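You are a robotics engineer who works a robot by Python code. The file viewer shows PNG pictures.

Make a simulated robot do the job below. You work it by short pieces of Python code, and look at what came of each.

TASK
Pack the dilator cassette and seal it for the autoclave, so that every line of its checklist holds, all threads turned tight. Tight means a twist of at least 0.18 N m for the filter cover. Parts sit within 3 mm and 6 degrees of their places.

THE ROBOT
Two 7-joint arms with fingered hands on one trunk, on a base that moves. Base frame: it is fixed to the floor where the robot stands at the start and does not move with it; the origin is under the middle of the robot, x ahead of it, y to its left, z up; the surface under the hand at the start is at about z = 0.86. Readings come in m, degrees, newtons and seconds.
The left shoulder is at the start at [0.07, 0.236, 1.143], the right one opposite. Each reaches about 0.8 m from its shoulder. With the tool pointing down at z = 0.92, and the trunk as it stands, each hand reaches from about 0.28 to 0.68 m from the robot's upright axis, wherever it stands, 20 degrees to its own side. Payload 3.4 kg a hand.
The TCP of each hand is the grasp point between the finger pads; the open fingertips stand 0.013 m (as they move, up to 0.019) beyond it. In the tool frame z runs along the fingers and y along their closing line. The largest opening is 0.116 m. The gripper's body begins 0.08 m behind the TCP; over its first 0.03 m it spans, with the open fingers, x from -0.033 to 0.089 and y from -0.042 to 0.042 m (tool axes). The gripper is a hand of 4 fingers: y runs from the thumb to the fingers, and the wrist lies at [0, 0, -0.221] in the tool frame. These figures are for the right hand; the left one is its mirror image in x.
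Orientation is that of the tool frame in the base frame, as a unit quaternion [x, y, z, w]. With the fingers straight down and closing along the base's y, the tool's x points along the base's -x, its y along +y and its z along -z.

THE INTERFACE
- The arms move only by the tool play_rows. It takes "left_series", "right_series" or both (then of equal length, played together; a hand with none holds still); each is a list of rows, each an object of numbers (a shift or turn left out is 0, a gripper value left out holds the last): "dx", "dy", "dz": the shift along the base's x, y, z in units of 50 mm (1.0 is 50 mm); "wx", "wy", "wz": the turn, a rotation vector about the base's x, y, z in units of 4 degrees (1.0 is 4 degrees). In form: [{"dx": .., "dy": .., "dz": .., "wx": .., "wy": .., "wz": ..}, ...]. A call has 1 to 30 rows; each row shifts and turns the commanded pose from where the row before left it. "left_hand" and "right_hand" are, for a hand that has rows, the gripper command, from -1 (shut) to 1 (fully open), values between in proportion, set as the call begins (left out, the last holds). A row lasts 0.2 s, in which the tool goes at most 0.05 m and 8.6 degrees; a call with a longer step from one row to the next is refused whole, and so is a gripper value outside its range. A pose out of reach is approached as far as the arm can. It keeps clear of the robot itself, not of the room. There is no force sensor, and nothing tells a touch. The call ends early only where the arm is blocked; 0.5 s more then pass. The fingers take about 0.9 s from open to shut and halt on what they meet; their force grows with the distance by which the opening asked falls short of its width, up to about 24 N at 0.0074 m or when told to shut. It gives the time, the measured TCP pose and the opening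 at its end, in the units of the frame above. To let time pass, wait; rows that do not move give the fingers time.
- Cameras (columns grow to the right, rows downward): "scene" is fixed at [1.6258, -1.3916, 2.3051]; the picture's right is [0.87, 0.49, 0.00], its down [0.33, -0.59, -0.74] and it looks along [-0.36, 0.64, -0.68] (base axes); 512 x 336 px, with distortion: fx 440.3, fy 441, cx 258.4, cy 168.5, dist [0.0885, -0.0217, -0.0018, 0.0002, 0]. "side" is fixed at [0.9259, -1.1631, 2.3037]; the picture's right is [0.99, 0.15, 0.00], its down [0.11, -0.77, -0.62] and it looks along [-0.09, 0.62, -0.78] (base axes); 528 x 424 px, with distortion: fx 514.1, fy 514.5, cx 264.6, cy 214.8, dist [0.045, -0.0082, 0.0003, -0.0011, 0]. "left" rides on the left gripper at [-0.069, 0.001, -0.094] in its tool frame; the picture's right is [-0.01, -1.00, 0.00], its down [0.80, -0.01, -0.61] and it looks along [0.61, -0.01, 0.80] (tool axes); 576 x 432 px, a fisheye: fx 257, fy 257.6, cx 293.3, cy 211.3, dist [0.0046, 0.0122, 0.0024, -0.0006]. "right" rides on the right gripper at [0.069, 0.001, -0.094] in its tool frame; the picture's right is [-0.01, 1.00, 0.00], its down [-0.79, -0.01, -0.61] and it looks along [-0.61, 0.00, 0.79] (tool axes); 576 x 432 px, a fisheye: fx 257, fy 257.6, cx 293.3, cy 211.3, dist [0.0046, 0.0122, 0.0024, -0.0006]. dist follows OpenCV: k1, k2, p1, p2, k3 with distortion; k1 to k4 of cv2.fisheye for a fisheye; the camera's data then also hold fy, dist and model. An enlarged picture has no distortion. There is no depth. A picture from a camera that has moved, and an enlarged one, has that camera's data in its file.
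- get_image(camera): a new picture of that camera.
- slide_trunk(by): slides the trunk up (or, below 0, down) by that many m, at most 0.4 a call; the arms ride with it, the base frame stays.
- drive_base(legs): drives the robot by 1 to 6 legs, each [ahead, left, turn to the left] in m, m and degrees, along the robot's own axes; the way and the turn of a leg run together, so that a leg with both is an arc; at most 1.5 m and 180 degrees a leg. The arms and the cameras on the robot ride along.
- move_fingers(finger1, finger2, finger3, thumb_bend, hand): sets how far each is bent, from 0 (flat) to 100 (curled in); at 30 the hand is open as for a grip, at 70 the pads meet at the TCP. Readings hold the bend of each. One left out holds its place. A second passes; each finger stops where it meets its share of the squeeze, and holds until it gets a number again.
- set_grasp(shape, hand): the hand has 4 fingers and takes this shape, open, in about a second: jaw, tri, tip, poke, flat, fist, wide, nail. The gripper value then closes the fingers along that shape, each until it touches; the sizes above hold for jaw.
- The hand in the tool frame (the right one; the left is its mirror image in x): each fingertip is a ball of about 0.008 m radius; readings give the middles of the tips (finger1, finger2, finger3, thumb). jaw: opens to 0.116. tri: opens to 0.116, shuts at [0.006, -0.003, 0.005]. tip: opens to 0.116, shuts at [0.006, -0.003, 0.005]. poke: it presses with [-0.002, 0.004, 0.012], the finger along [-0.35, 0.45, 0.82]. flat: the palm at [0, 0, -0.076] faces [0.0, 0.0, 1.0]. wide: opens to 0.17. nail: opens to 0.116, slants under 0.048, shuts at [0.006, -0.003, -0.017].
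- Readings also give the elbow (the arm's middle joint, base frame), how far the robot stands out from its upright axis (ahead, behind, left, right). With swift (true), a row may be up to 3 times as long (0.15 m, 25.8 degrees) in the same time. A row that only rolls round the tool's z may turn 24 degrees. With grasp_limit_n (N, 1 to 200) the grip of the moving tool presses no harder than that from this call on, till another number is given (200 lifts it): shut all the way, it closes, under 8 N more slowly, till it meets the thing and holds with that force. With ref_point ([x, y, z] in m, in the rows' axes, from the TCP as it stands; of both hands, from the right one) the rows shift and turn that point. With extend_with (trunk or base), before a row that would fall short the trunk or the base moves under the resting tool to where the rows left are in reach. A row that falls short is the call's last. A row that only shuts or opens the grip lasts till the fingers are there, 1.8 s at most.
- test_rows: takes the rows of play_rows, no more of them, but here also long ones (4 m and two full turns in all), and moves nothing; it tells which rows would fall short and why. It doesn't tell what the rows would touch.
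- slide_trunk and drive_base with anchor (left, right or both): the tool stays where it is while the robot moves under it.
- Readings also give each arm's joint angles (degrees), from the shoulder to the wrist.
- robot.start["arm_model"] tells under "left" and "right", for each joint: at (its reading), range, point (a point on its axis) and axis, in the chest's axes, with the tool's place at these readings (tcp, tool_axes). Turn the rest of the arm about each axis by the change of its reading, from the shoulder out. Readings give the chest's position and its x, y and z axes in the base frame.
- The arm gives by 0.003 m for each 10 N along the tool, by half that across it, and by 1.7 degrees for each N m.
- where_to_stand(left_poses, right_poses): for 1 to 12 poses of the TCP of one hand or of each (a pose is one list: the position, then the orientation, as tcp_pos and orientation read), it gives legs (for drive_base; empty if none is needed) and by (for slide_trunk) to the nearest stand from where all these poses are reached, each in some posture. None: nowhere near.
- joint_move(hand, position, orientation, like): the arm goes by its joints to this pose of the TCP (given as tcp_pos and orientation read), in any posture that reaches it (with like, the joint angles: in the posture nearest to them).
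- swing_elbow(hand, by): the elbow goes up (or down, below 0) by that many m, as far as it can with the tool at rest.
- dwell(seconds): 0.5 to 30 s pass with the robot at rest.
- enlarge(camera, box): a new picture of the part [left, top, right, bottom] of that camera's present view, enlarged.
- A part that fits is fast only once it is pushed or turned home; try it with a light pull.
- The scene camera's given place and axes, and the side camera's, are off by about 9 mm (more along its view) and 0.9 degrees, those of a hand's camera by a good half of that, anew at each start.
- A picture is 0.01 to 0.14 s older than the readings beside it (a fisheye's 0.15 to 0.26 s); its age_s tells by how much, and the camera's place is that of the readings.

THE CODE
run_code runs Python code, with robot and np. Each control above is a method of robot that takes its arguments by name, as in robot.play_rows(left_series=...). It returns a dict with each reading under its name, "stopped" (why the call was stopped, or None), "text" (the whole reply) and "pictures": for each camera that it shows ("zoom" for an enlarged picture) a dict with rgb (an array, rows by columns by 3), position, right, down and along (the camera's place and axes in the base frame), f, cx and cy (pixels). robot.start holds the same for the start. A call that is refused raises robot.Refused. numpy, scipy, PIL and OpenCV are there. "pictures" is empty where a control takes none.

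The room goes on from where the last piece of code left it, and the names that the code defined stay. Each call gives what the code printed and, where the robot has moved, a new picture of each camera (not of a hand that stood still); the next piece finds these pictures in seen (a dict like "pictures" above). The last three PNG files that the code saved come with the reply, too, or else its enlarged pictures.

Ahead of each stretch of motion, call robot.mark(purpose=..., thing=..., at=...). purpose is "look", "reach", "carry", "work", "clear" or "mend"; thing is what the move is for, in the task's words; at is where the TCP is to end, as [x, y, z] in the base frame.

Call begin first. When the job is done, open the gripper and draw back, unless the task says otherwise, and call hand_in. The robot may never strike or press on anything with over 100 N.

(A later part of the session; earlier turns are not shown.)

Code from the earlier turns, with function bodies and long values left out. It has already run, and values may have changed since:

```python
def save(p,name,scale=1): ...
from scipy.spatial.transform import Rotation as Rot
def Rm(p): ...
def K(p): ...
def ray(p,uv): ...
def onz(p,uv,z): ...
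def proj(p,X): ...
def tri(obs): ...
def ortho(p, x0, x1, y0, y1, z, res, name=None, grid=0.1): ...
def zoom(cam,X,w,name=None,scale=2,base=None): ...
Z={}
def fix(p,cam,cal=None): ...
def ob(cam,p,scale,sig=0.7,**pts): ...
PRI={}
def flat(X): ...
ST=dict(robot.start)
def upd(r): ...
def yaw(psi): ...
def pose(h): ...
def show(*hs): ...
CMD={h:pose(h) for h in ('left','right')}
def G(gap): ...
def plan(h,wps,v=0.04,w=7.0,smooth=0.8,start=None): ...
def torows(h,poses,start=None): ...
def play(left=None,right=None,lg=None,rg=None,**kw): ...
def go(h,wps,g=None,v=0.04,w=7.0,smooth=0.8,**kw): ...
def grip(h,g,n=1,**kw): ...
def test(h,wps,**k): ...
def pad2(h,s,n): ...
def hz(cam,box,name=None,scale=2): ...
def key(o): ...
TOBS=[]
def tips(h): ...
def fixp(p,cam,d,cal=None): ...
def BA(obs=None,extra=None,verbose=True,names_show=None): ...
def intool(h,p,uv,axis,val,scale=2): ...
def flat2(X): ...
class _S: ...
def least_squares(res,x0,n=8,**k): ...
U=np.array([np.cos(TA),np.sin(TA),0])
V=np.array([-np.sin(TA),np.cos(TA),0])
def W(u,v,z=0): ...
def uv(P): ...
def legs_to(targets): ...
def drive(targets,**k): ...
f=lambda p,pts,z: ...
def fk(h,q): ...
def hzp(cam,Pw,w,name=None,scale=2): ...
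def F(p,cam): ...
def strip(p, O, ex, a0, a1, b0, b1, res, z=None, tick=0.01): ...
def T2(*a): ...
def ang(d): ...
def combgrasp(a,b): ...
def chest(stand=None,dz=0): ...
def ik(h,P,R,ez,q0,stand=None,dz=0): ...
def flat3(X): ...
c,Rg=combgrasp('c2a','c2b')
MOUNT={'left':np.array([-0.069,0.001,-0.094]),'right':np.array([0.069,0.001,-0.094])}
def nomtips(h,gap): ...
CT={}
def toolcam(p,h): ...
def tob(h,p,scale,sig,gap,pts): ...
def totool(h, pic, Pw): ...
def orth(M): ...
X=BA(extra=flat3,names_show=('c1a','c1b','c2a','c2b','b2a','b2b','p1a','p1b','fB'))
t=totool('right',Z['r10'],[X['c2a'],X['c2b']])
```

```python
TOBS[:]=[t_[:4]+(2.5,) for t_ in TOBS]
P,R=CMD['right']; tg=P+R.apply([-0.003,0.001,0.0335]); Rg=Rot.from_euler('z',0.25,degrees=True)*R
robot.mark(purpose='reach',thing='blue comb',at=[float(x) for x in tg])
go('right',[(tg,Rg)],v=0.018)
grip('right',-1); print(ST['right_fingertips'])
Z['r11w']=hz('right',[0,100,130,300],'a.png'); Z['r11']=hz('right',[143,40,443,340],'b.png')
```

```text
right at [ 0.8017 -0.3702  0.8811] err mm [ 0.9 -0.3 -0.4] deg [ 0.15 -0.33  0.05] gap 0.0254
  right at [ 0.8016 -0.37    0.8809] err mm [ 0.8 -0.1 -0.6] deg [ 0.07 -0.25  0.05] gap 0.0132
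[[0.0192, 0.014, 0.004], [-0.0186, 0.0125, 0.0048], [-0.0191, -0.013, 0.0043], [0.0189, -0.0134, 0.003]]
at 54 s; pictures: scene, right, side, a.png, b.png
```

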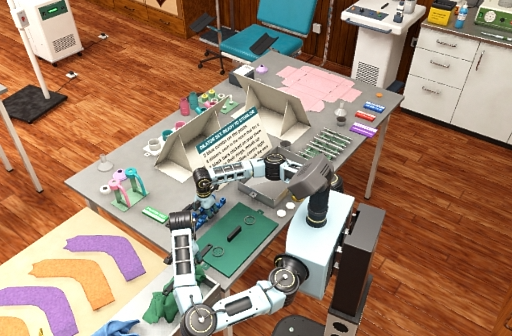

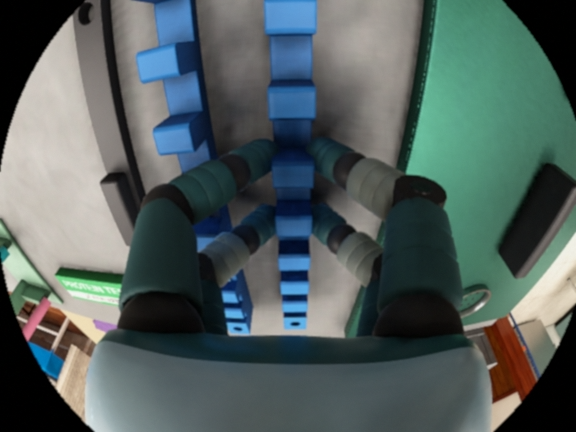

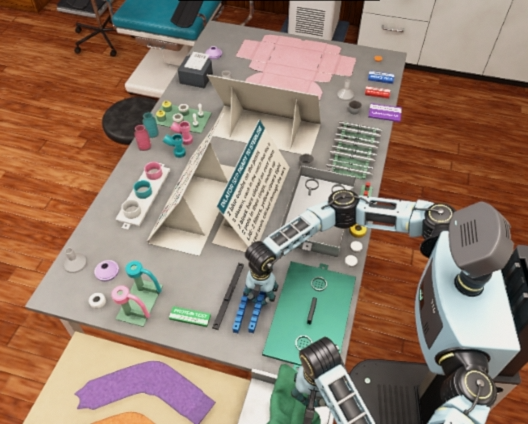

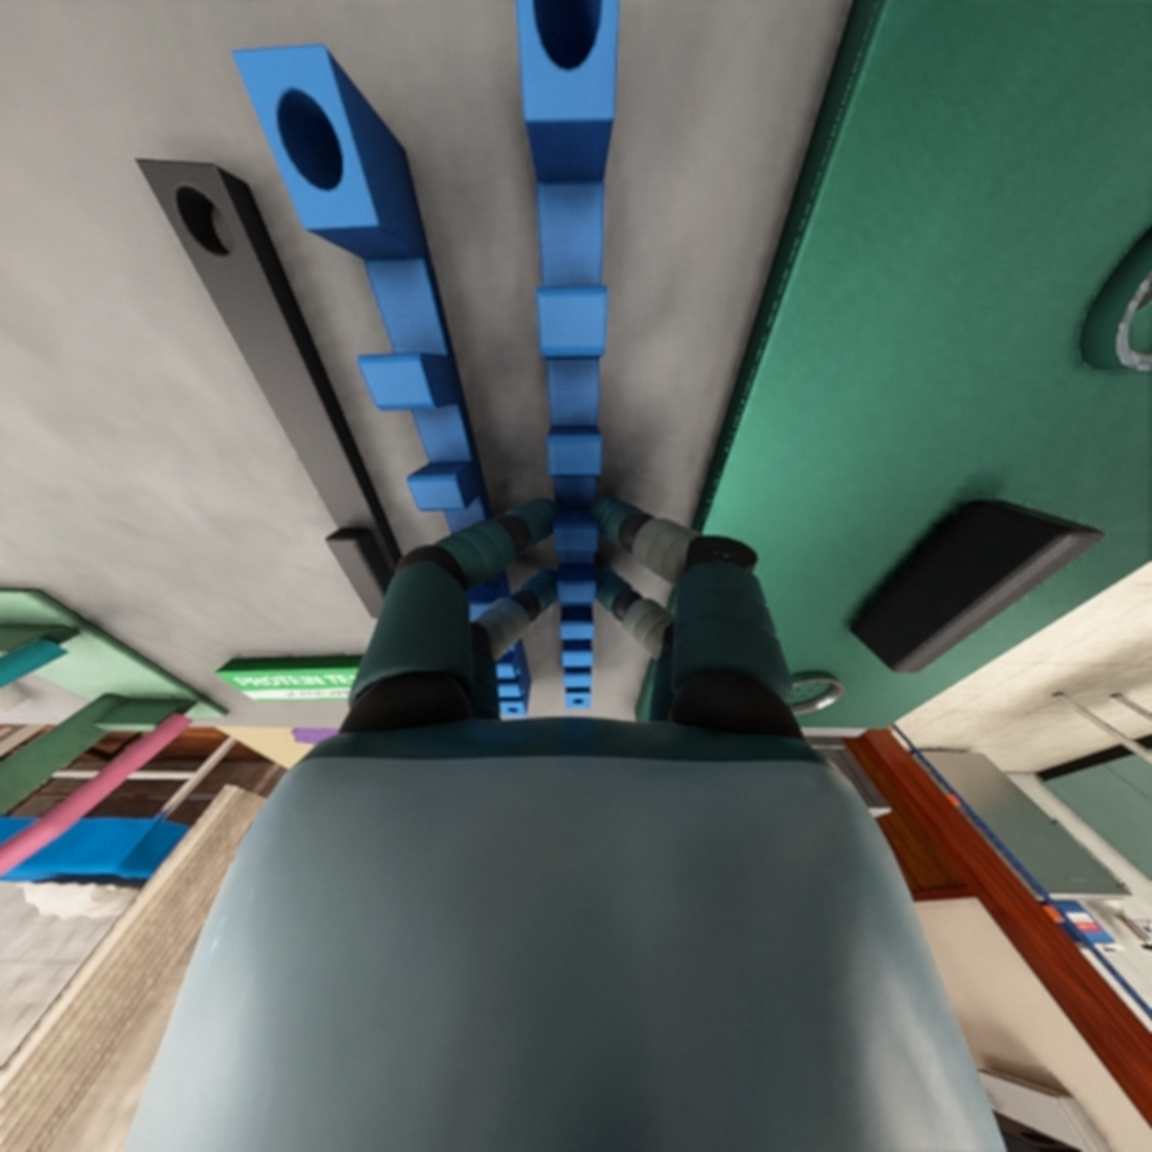

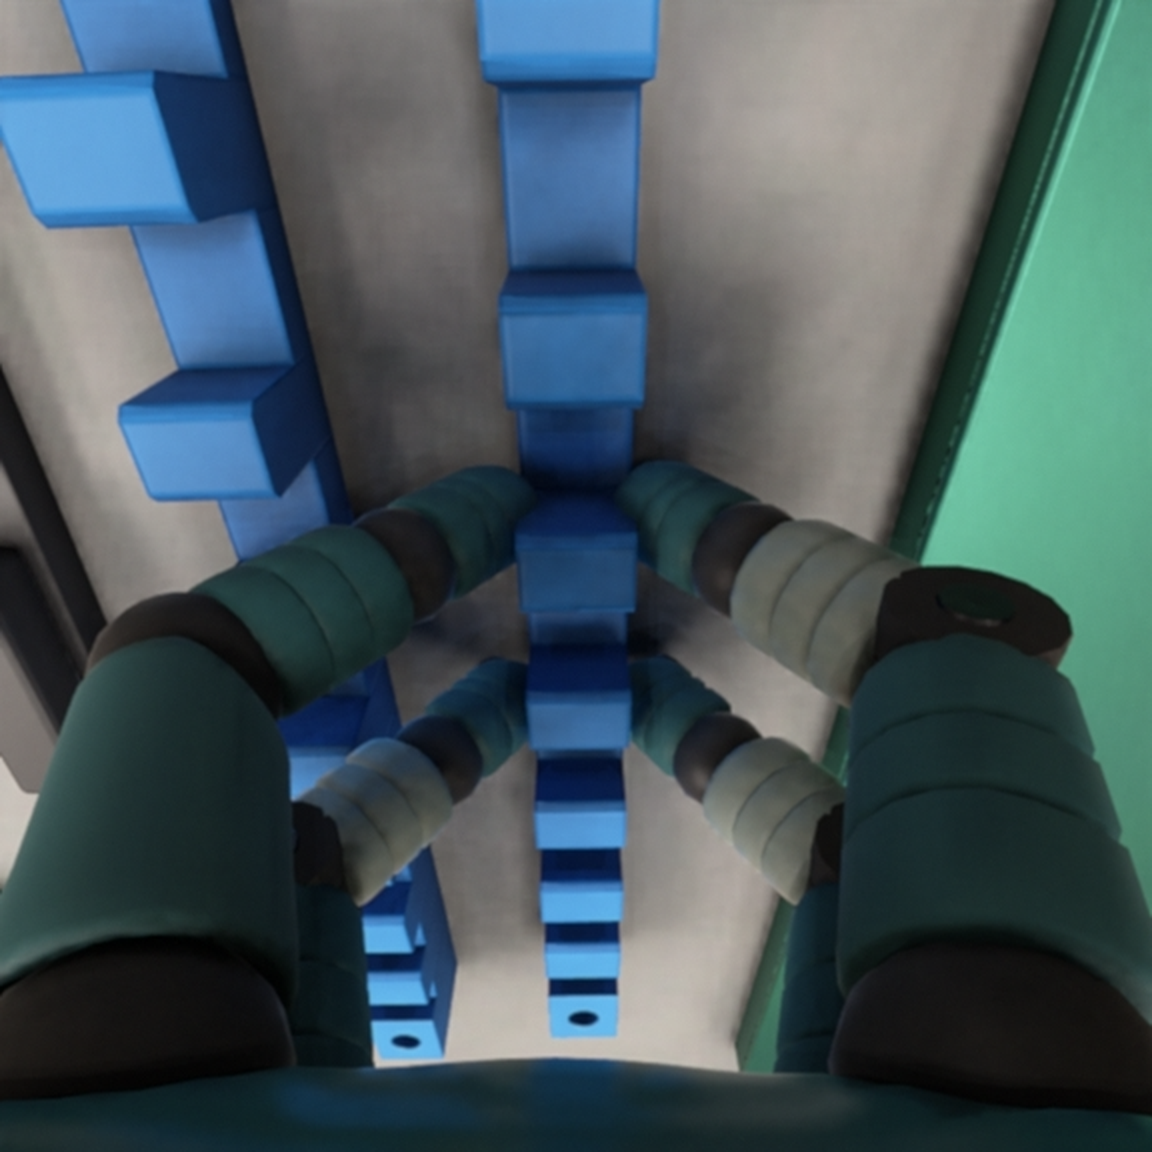

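```python
ob('right',Z['r11w'],2,sig=0.8,c1b=(310,139),b2b=(204,220)); ob('right',Z['r11'],2,c1a=(405,1042))
P,R=CMD['right']
e=X['p1b']-X['p1a']; Rc=yaw(ang(e)+180); pc=(X['p1a']+X['p1b'])/2
t1=pc+U*0.02-V*0.002; t1[2]=0.953
wps=[(P+[0,0,0.05],None,0.025),(P+U*0.02+V*0.05+[0,0,0.09],None),(t1-V*0.04+[0,0,0.012],Rc),(t1,Rc,0.03)]
r=test('right',wps)
if 'every row' in r['text']:
    robot.mark(purpose='carry',thing='blue comb',at=[float(pc[0]),float(pc[1]),0.886])
    go('right',wps); show('right')
    Z['r12w']=hz('right',[0,100,130,300],'a.png'); Z['r12']=hz('right',[233,230,353,340],'b.png')
    Z['sd12']=hzp('side',W(0.92,0.06,0.92),88,'c.png',2.2)
```

```text
every row is in reach
right fingertips at the last pose, as now bent (base frame): [[0.931, -0.016, 0.949], [0.925, -0.053, 0.948], [0.9, -0.05, 0.949], [0.905, -0.012, 0.95]]
  right at [ 0.9159 -0.031   0.9526] err mm [ 1.1  2.  -0.4] deg [-0.01 -0.16  0.2 ] gap 0.0131
right [ 0.9159 -0.031   0.9526] ypr [-97.46   0.01   0.16] gap 0.0131 q [74.5, 82.5, -67.9, 99.6, -90.9, 97.0, 28.2] elbow [1.2082, 0.0478, 1.1441]
base [1.3773, -0.4498, -176.0] chest [1.3724, -0.447, 1.1452] t 57.9
at 58 s; pictures: scene, right, side, a.png, b.png, c.png
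```

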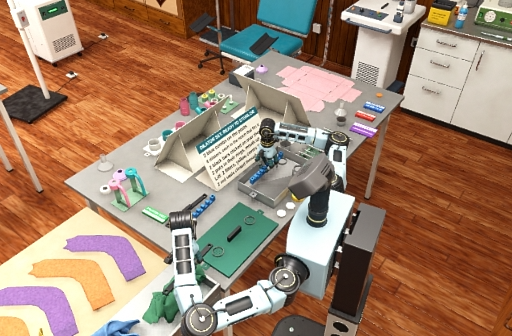

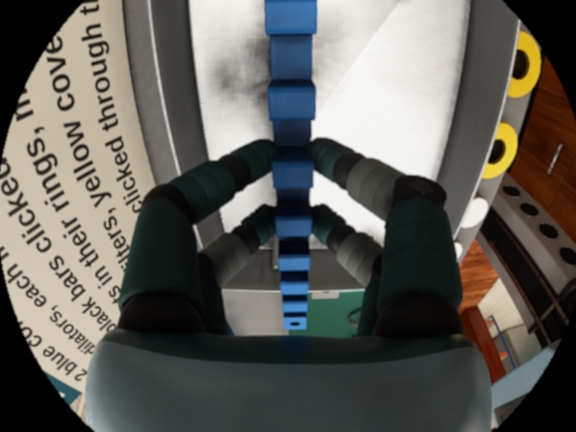

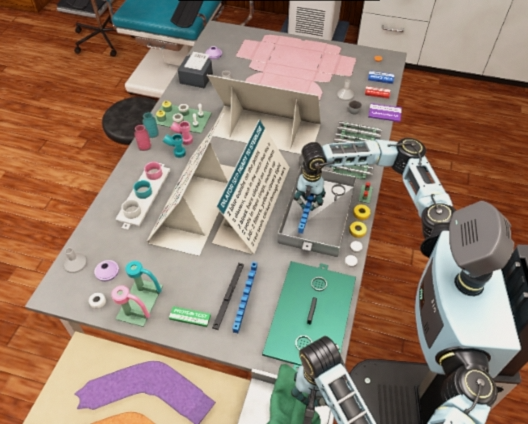

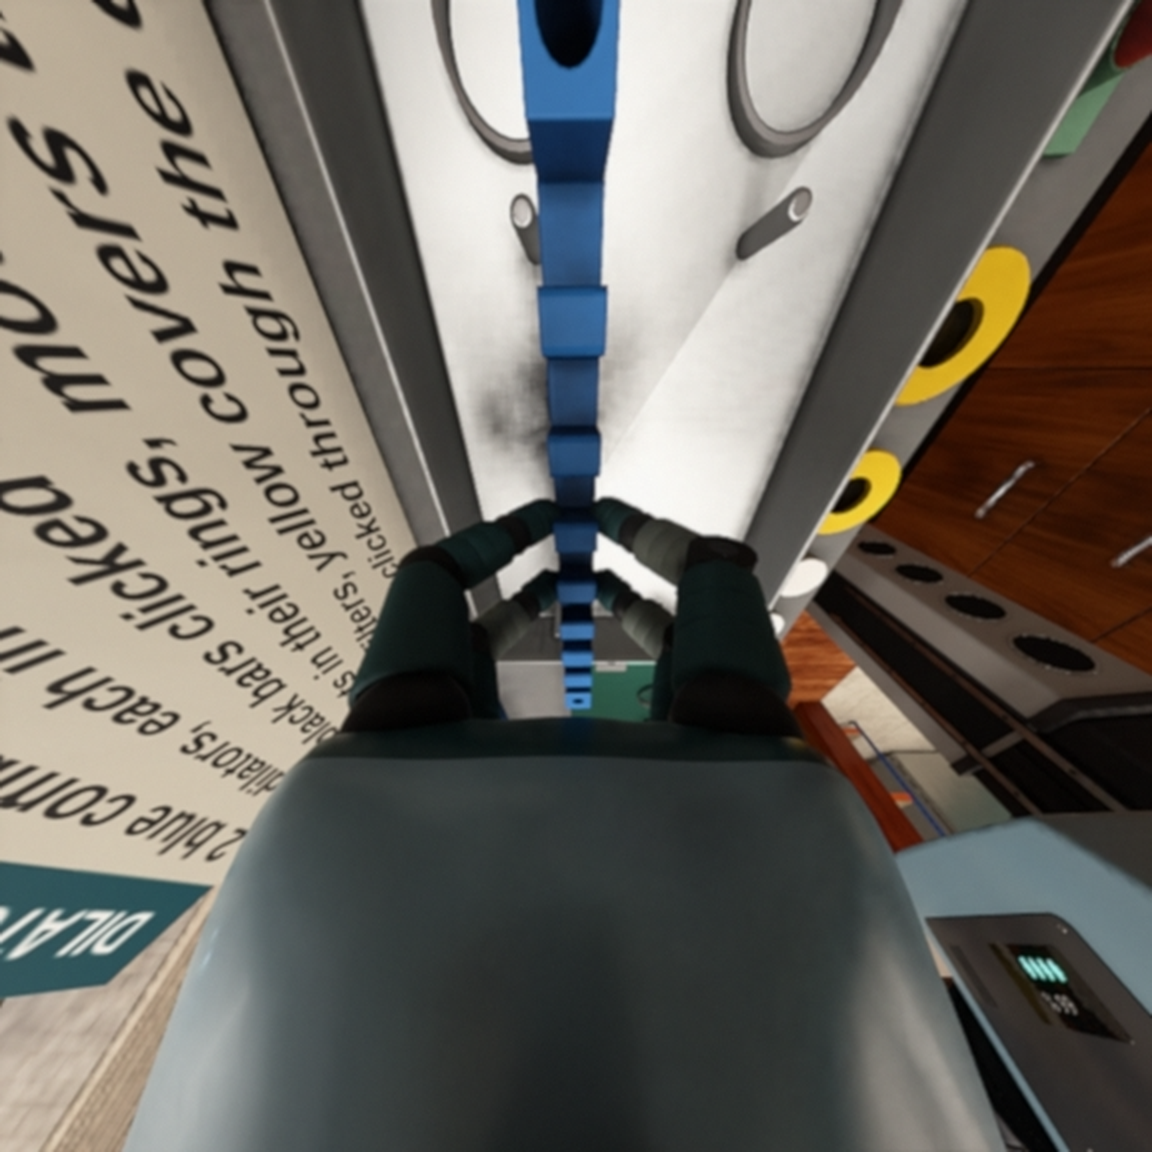

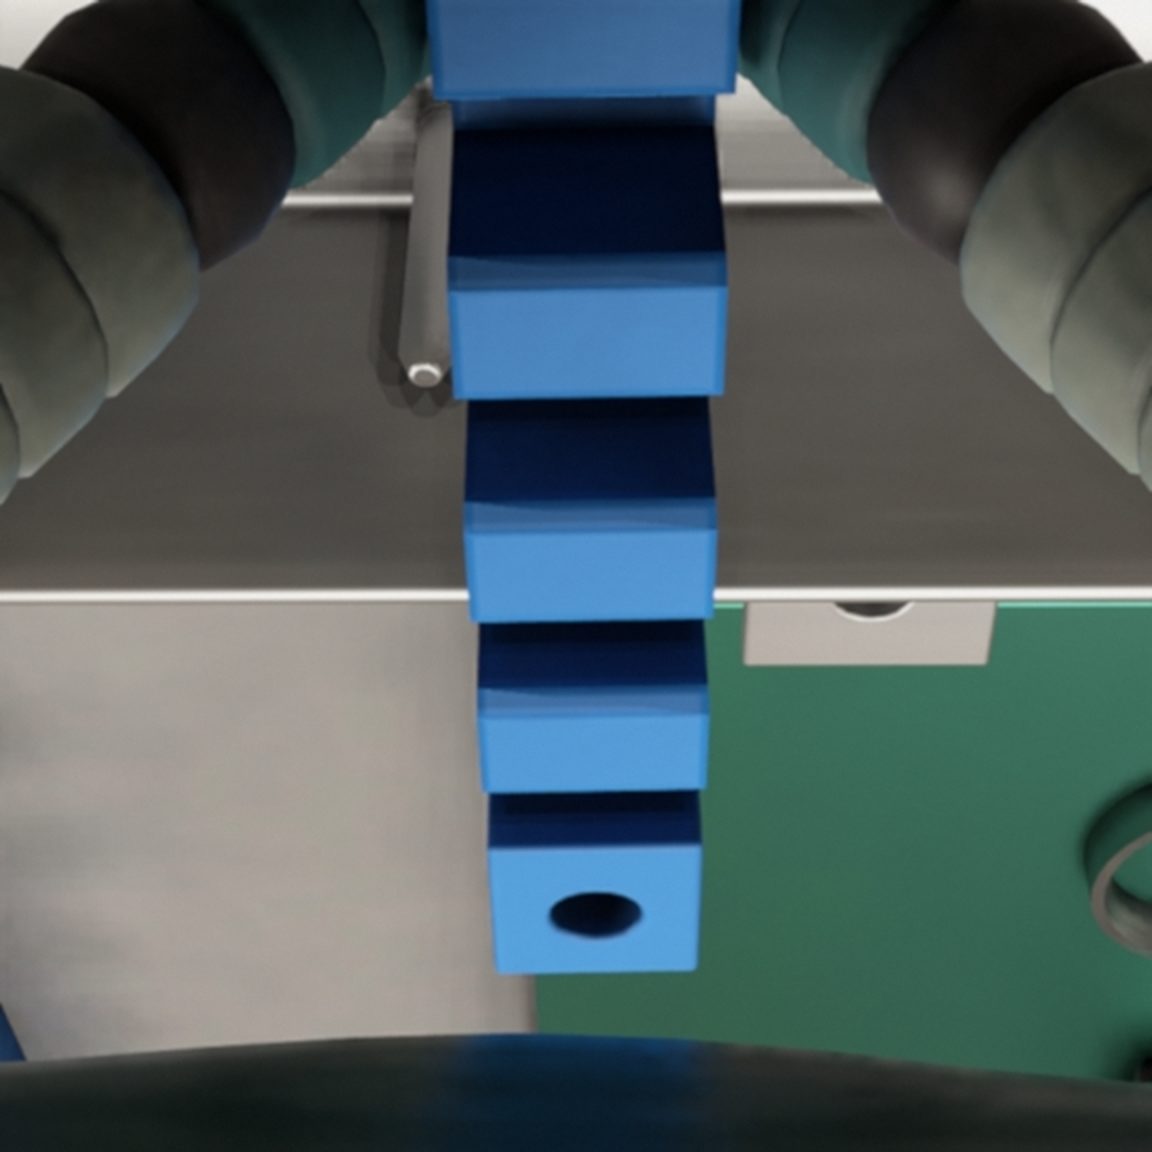

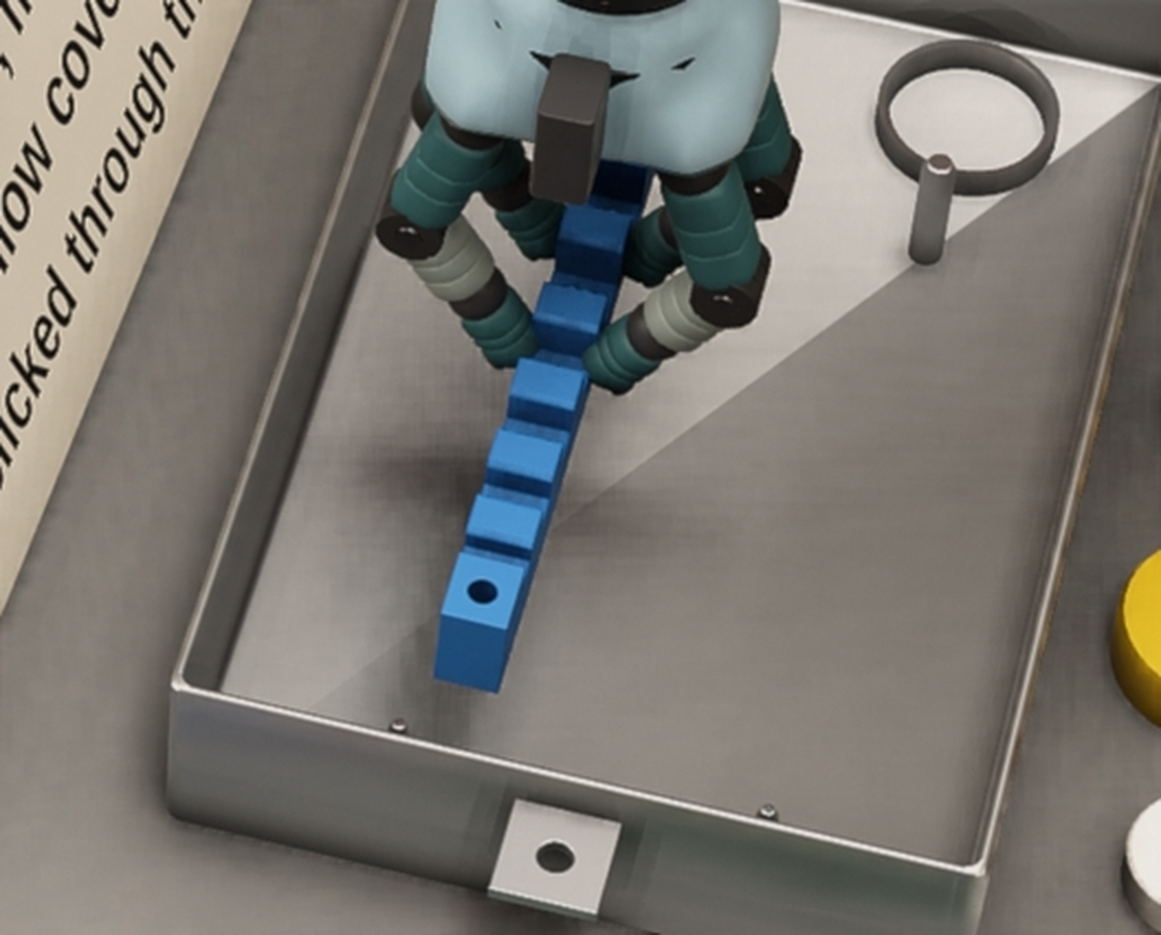

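```python
for box in ([150,0,436,30],[120,0,466,40],[180,0,406,20]):
    z=hz('right',box); print(box,z['f'],z['cx'],z['cy'],np.degrees(np.arctan(z['cy']/z['f'])))
Z['r12t']=hz('right',[150,0,436,30],'a.png')
Z['sc12']=hzp('scene',W(0.92,0.09,0.92),86,'c.png',2.2)
```

```text
[150, 0, 436, 30] 348.1 288.7 646.8 61.71139537053495
[120, 0, 466, 40] 267.2 288.6 567.6 64.79109873492861
[180, 0, 406, 20] 466.2 288.8 768.6 58.760785111791236
at 58 s; pictures: a.png, c.png
```

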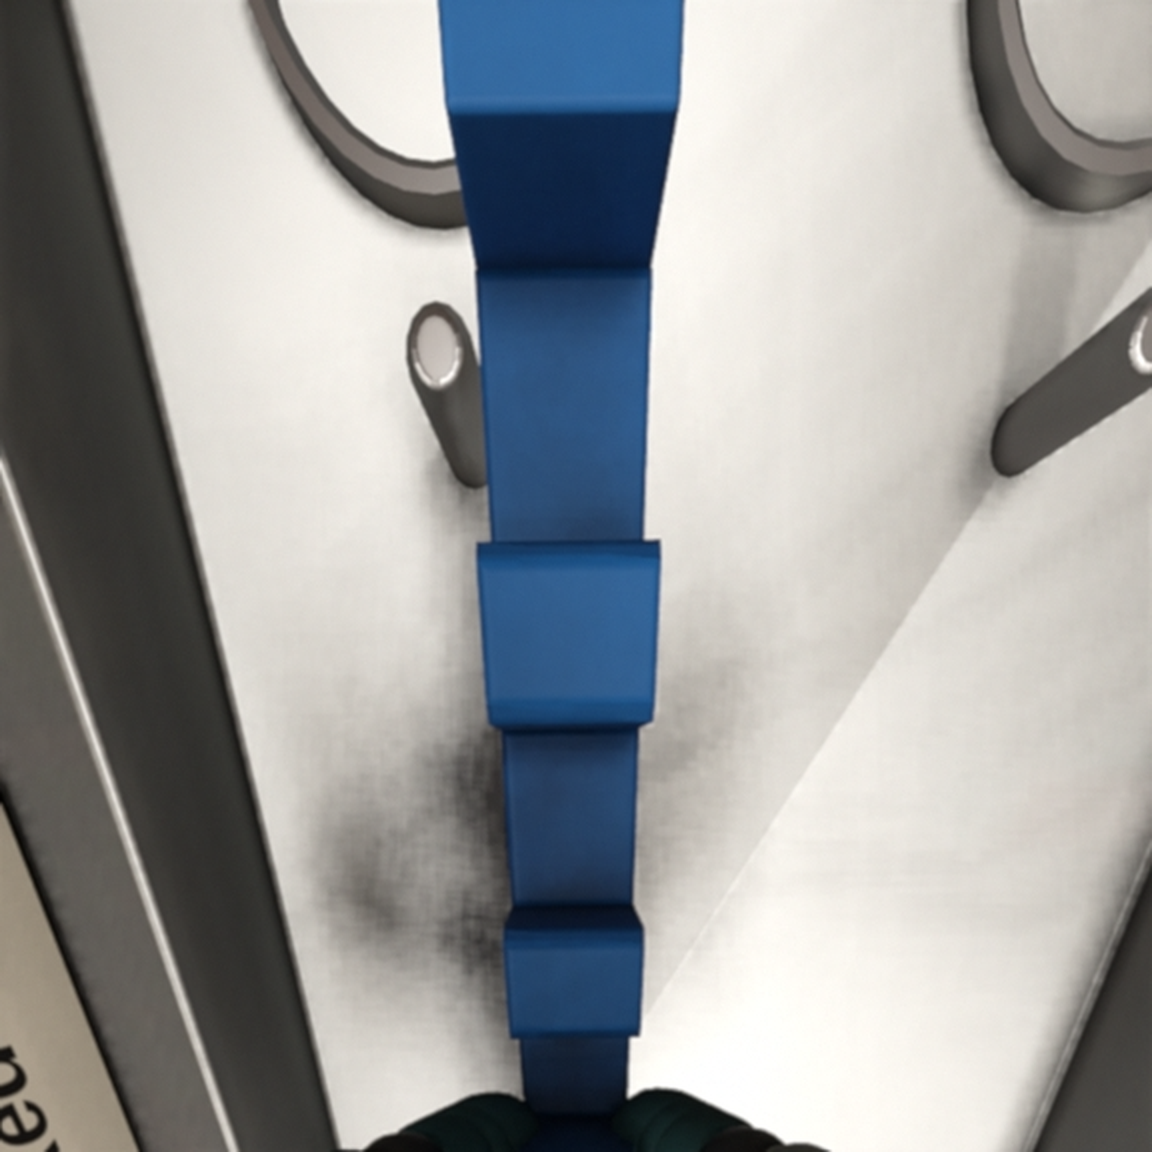

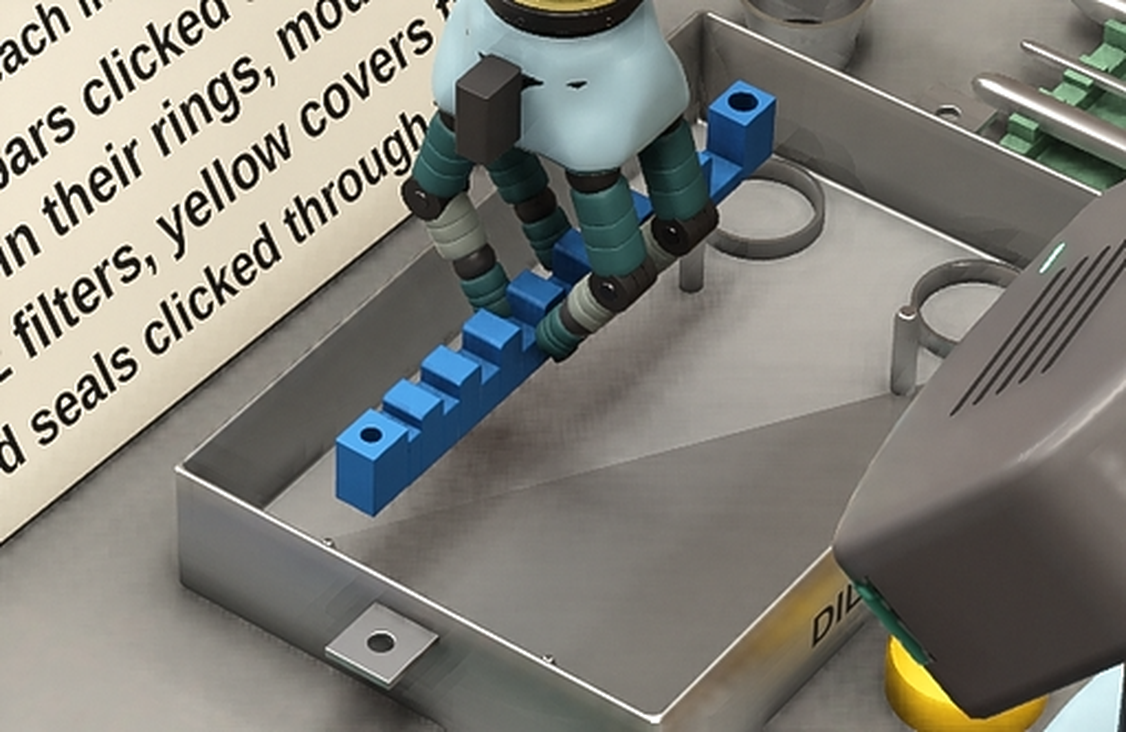

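```python
ob('right',Z['r12t'],2,p1b=(436,348),hq=(563,107))
ob('right',Z['r12w'],2,p2b=(799,205),p1b=(522,211),hq=(570,119))
ob('right',Z['r12'],2,p1a=(425,376),ha=(595,914))
ob('side',Z['sd12'],2.2,sig=0.5,ha=(482,591),p1a=(398,724),p2a=(768,810),p2b=(938,162),earA=(555,857))
ob('scene',Z['sc12'],2.2,sig=0.5,ha=(371,434),hb=(742,102),p2b=(907,312),earA=(380,642),p1a=(328,541),p2a=(548,658))
PRI['hb']=(W(0.912,0.205,0.958),np.full(3,0.05)); PRI['hq']=(W(0.912,0.195,0.958),np.full(3,0.05))
def ex4(X):
    L=np.linalg.norm; d=X['ha']-X['hb']
    return flat3(X)+[(L(d)-L(X['c1a']-X['c1b']))/.0002]+list((X['hb']+d*10.15/223.5-X['hq'])/.0003)
X=BA(extra=ex4,names_show=('ha','hb','hq','p1a','p1b','p2a','p2b','earA'))
for n in ('ha','hb','p1a','p1b'): print(n,uv(X[n]))
print(totool('right',Z['r12'],[X['ha'],X['hb']]))
```

```text
scene [-0.8273 -0.3008 -0.0967] [ 1.7958 -5.3244 -2.3469]
side [ 0.477  -0.1593  0.1137] [-1.496  -7.1237  6.3688]
left [0.081  0.0855 0.102 ] [ 2.1189  0.2148 -3.2227]
right [ 0.1525  0.4211 -0.01  ] [ 0.2819  5.2724 -2.581 ]
left [ 0.1602 -0.0311  1.1528] [ 0.01 -0.04  0.02] [0.6 0.2 0.2]
left [ 0.2264 -0.062   1.0199] [-0.01 -0.   -0.03] [-0.3 -1.  -0.6]
left [ 0.2317 -0.0114  0.9769] [-0.05  0.03 -0.04] [-1.2 -0.4  1. ]
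left [ 0.2948 -0.1121  1.1349] [ 0.14 -0.07  0.04] [ 1.   2.2 -0.6]
left [0.5602 0.2312 1.134 ] [-0.03  0.03 -0.02] [-0.2 -0.   0.3]
right [ 0.2959 -0.1882  1.2252] [0.02 0.01 0.02] [-0.1  0.4  0.3]
right [ 0.8072 -0.3     0.9748] [0.03 0.01 0.04] [0.5 0.4 0.5]
right [ 0.8074 -0.2979  1.0118] [ 0.   -0.02 -0.07] [ 0.5  1.3 -0.3]
right [ 0.8083 -0.2965  1.1155] [-0.05  0.05  0.06] [-0.6 -2.1 -0.5]
right [0.9256 0.0382 1.0481] [ 0.06 -0.02 -0.03] [-1.4  0.3 -0.2]
right [ 1.0668 -0.2776  1.2247] [ 0.01  0.03 -0.04] [ 0.6 -0.9  0.5]
tips [ 0.9 -0.6  0.2  0.6  0.   0.5  0.  -0.4  0.7 -0.8  0.1  0.6 -0.1  0.4  0.2 -0.4 -1.9 -0.4 -1.5  1.   2.   0.9  0.9 -0.3]
earA [ 0.9249 -0.1773  0.907 ] [('side', 0.1), ('scene', 0.2), ('right', 0.2), ('side', 0.1), ('scene', 0.3)]
ha [ 0.8993 -0.1383  0.9612] [('right', 0.0), ('side', 0.1), ('scene', 0.2)]
hb [0.9294 0.0831 0.9615] [('scene', 0.5)]
hq [0.9282 0.0731 0.9615] [('right', 0.2), ('right', 0.4)]
p1a [ 0.8816 -0.1393  0.9027] [('side', 0.9), ('right', 0.6), ('right', 0.2), ('side', 0.2), ('scene', 0.4)]
p1b [0.9113 0.0822 0.9027] [('side', 0.5), ('scene', 0.1), ('right', 0.4), ('right', 0.1), ('right', 0.3)]
p2a [ 0.9765 -0.152   0.9027] [('side', 0.5), ('right', 0.7), ('side', 0.4), ('scene', 0.2)]
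p2b [1.0062 0.0694 0.9026] [('side', 0.6), ('scene', 0.1), ('right', 0.7), ('right', 0.7), ('side', 0.4), ('scene', 0.1)]
ha [ 0.9097 -0.015   0.9612]
hb [0.9095 0.2084 0.9615]
p1a [ 0.8923 -0.0183  0.9027]
p1b [0.8917 0.2051 0.9027]
[[-0.1096 -0.0001 -0.0074]
 [ 0.1137  0.     -0.0075]]
at 58 s; pictures: none, as the robot has not moved
```

```python
def align(h,ha,hb,pa,pb):
    # commanded pose that brings the held holes over the posts (height unchanged)
    P,R=CMD[h]; da=ang(pb-pa)-ang(hb-ha); Rz=Rot.from_euler('z',da,degrees=True)
    m=(ha+hb)/2; d=(pa+pb)/2-m; d[2]=0; print('shift',(uv(d)*1000).round(2),'turn',round(da,2))
    Pn=m+Rz.apply(P-m)+d; Pn[2]=P[2]
    return Pn,Rz*R
Pn,Rn=align('right',X['ha'],X['hb'],X['p1a'],X['p1b'])
Pz0=Pn[2]
go('right',[(Pn-[0,0,0.006],Rn,0.02),(Pn-[0,0,0.028],None,0.012)],smooth=0.6)
Z['sd13']=hzp('side',W(0.92,0.06,0.92),88,'a.png',2.2); Z['sc13']=hzp('scene',W(0.92,0.09,0.92),86,'b.png',2.2); Z['r13w']=hz('right',[0,100,130,300],'c.png'); Z['r13']=hz('right',[233,230,353,340])
```

```text
shift [-17.62  -3.35   0.  ] turn 0.1
  right at [ 0.8974 -0.0335  0.9266] err mm [0.5 0.4 1.6] deg [-0.01 -0.16  0.1 ] gap 0.0131
at 59 s; pictures: scene, right, side, a.png, b.png, c.png
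```

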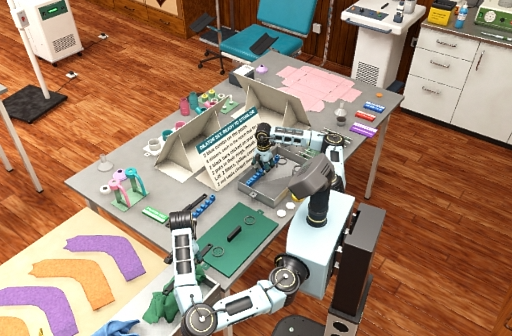

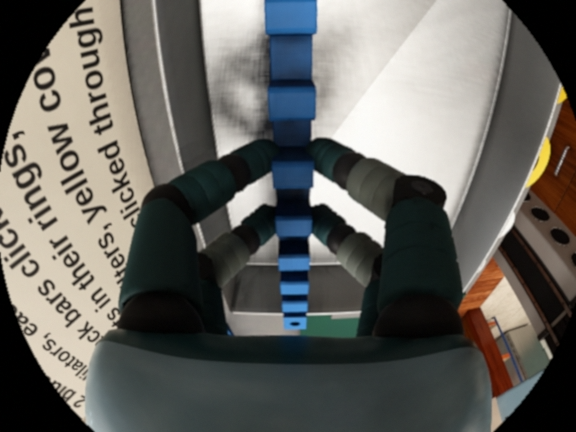

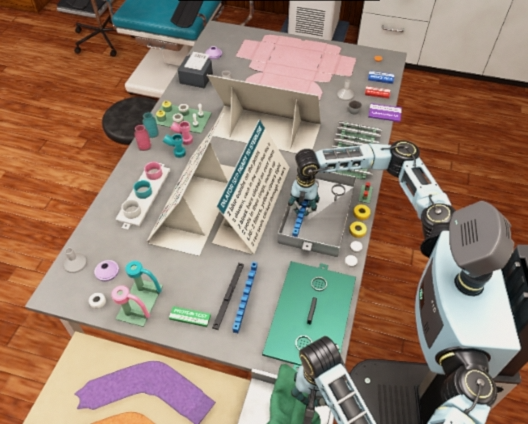

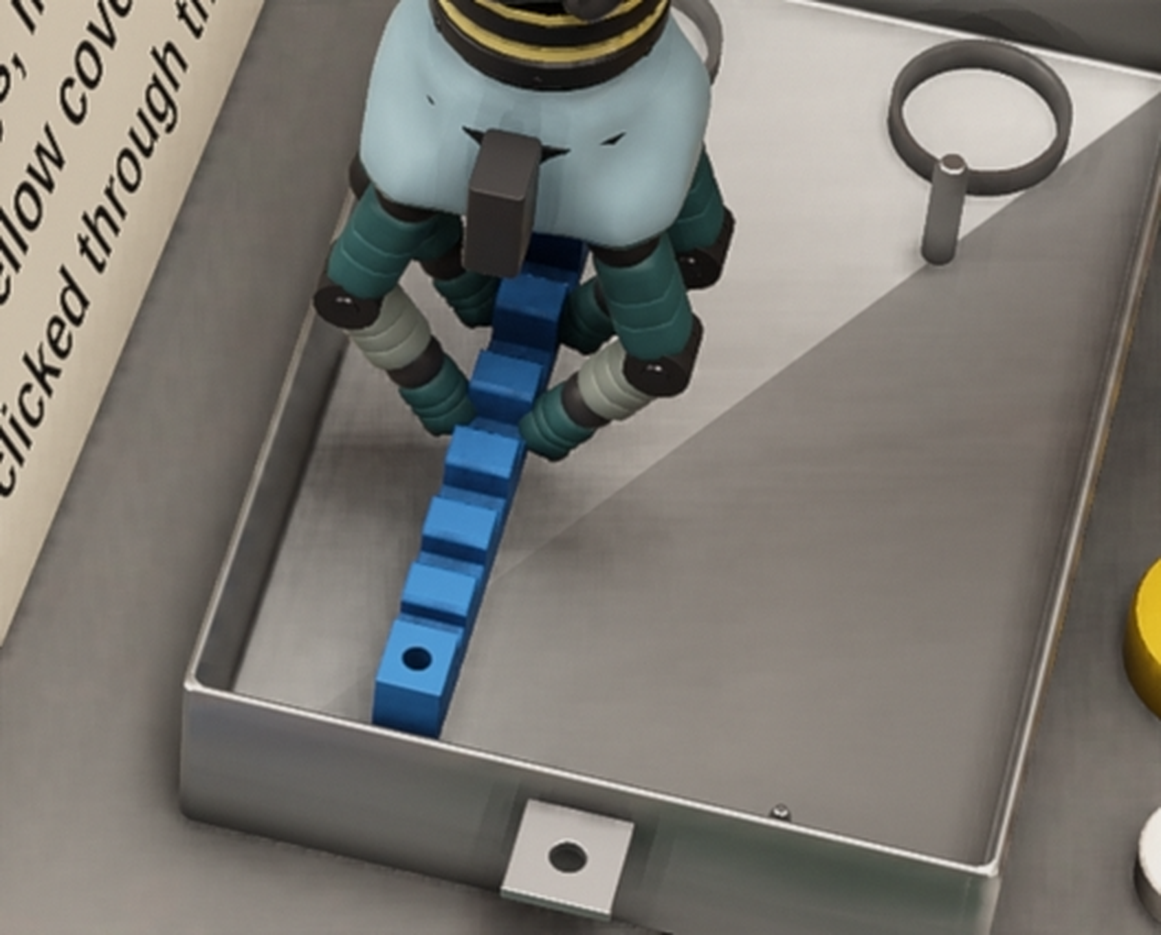

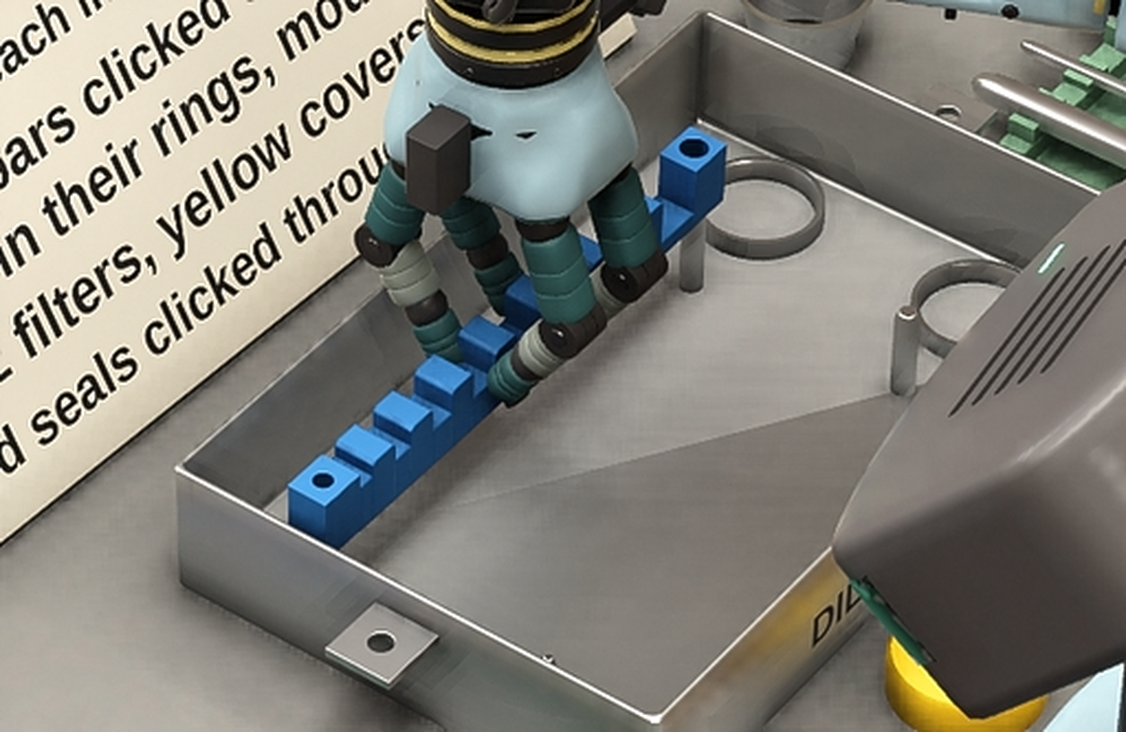

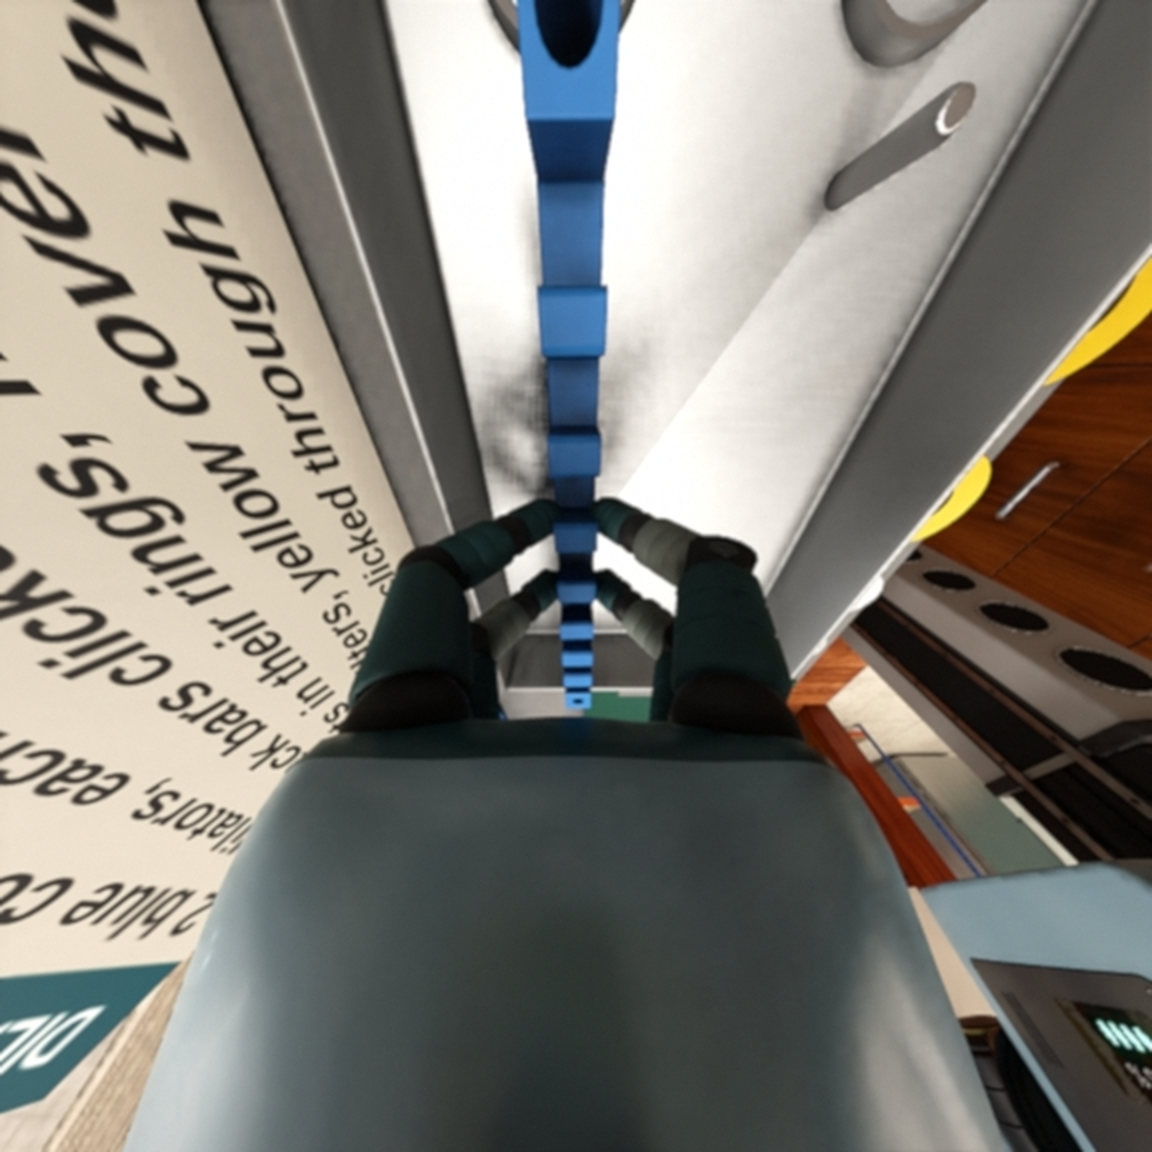

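```python
def px(q,s): return (np.array(q,float)+.5)/s-.5
zexp=X['ha'][2]-0.028
print('a tri',T2(('side',Z['sd13'],2.2,(417,658)),('scene',Z['sc13'],2.2,(323,480))))
print('a side',uv(onz(F(Z['sd13'],'side'),px((417,658),2.2),zexp)),'a scene',uv(onz(F(Z['sc13'],'scene'),px((323,480),2.2),zexp)),'post',uv(X['p1a']))
print('b scene',uv(onz(F(Z['sc13'],'scene'),px((693,148),2.2),zexp+.0003)),'post',uv(X['p1b']))
```

```text
a tri (array([ 0.8929, -0.0208,  0.9344]), array([0., 0.]))
a side [ 0.8927 -0.02    0.9332] a scene [ 0.8921 -0.0199  0.9332] post [ 0.8923 -0.0183  0.9027]
b scene [0.8916 0.2035 0.9335] post [0.8917 0.2051 0.9027]
at 59 s; pictures: none, as the robot has not moved
```

```python
P,R=CMD['right']; P1=P+V*0.0019-U*0.0002
go('right',[(P1,None,0.004),(P1-[0,0,0.012],None,0.006)],smooth=0.4)
Z['sd14']=hzp('side',W(0.92,0.06,0.92),88,'a.png',2.2); Z['sc14']=hzp('scene',W(0.92,0.09,0.92),86,'b.png',2.2); Z['r14w']=hz('right',[0,100,130,300],'c.png')
```

```text
right at [ 0.8963 -0.032   0.9132] err mm [-0.7  0.   0.2] deg [-0.01 -0.16  0.1 ] gap 0.0131
at 61 s; pictures: scene, right, side, a.png, b.png, c.png
```

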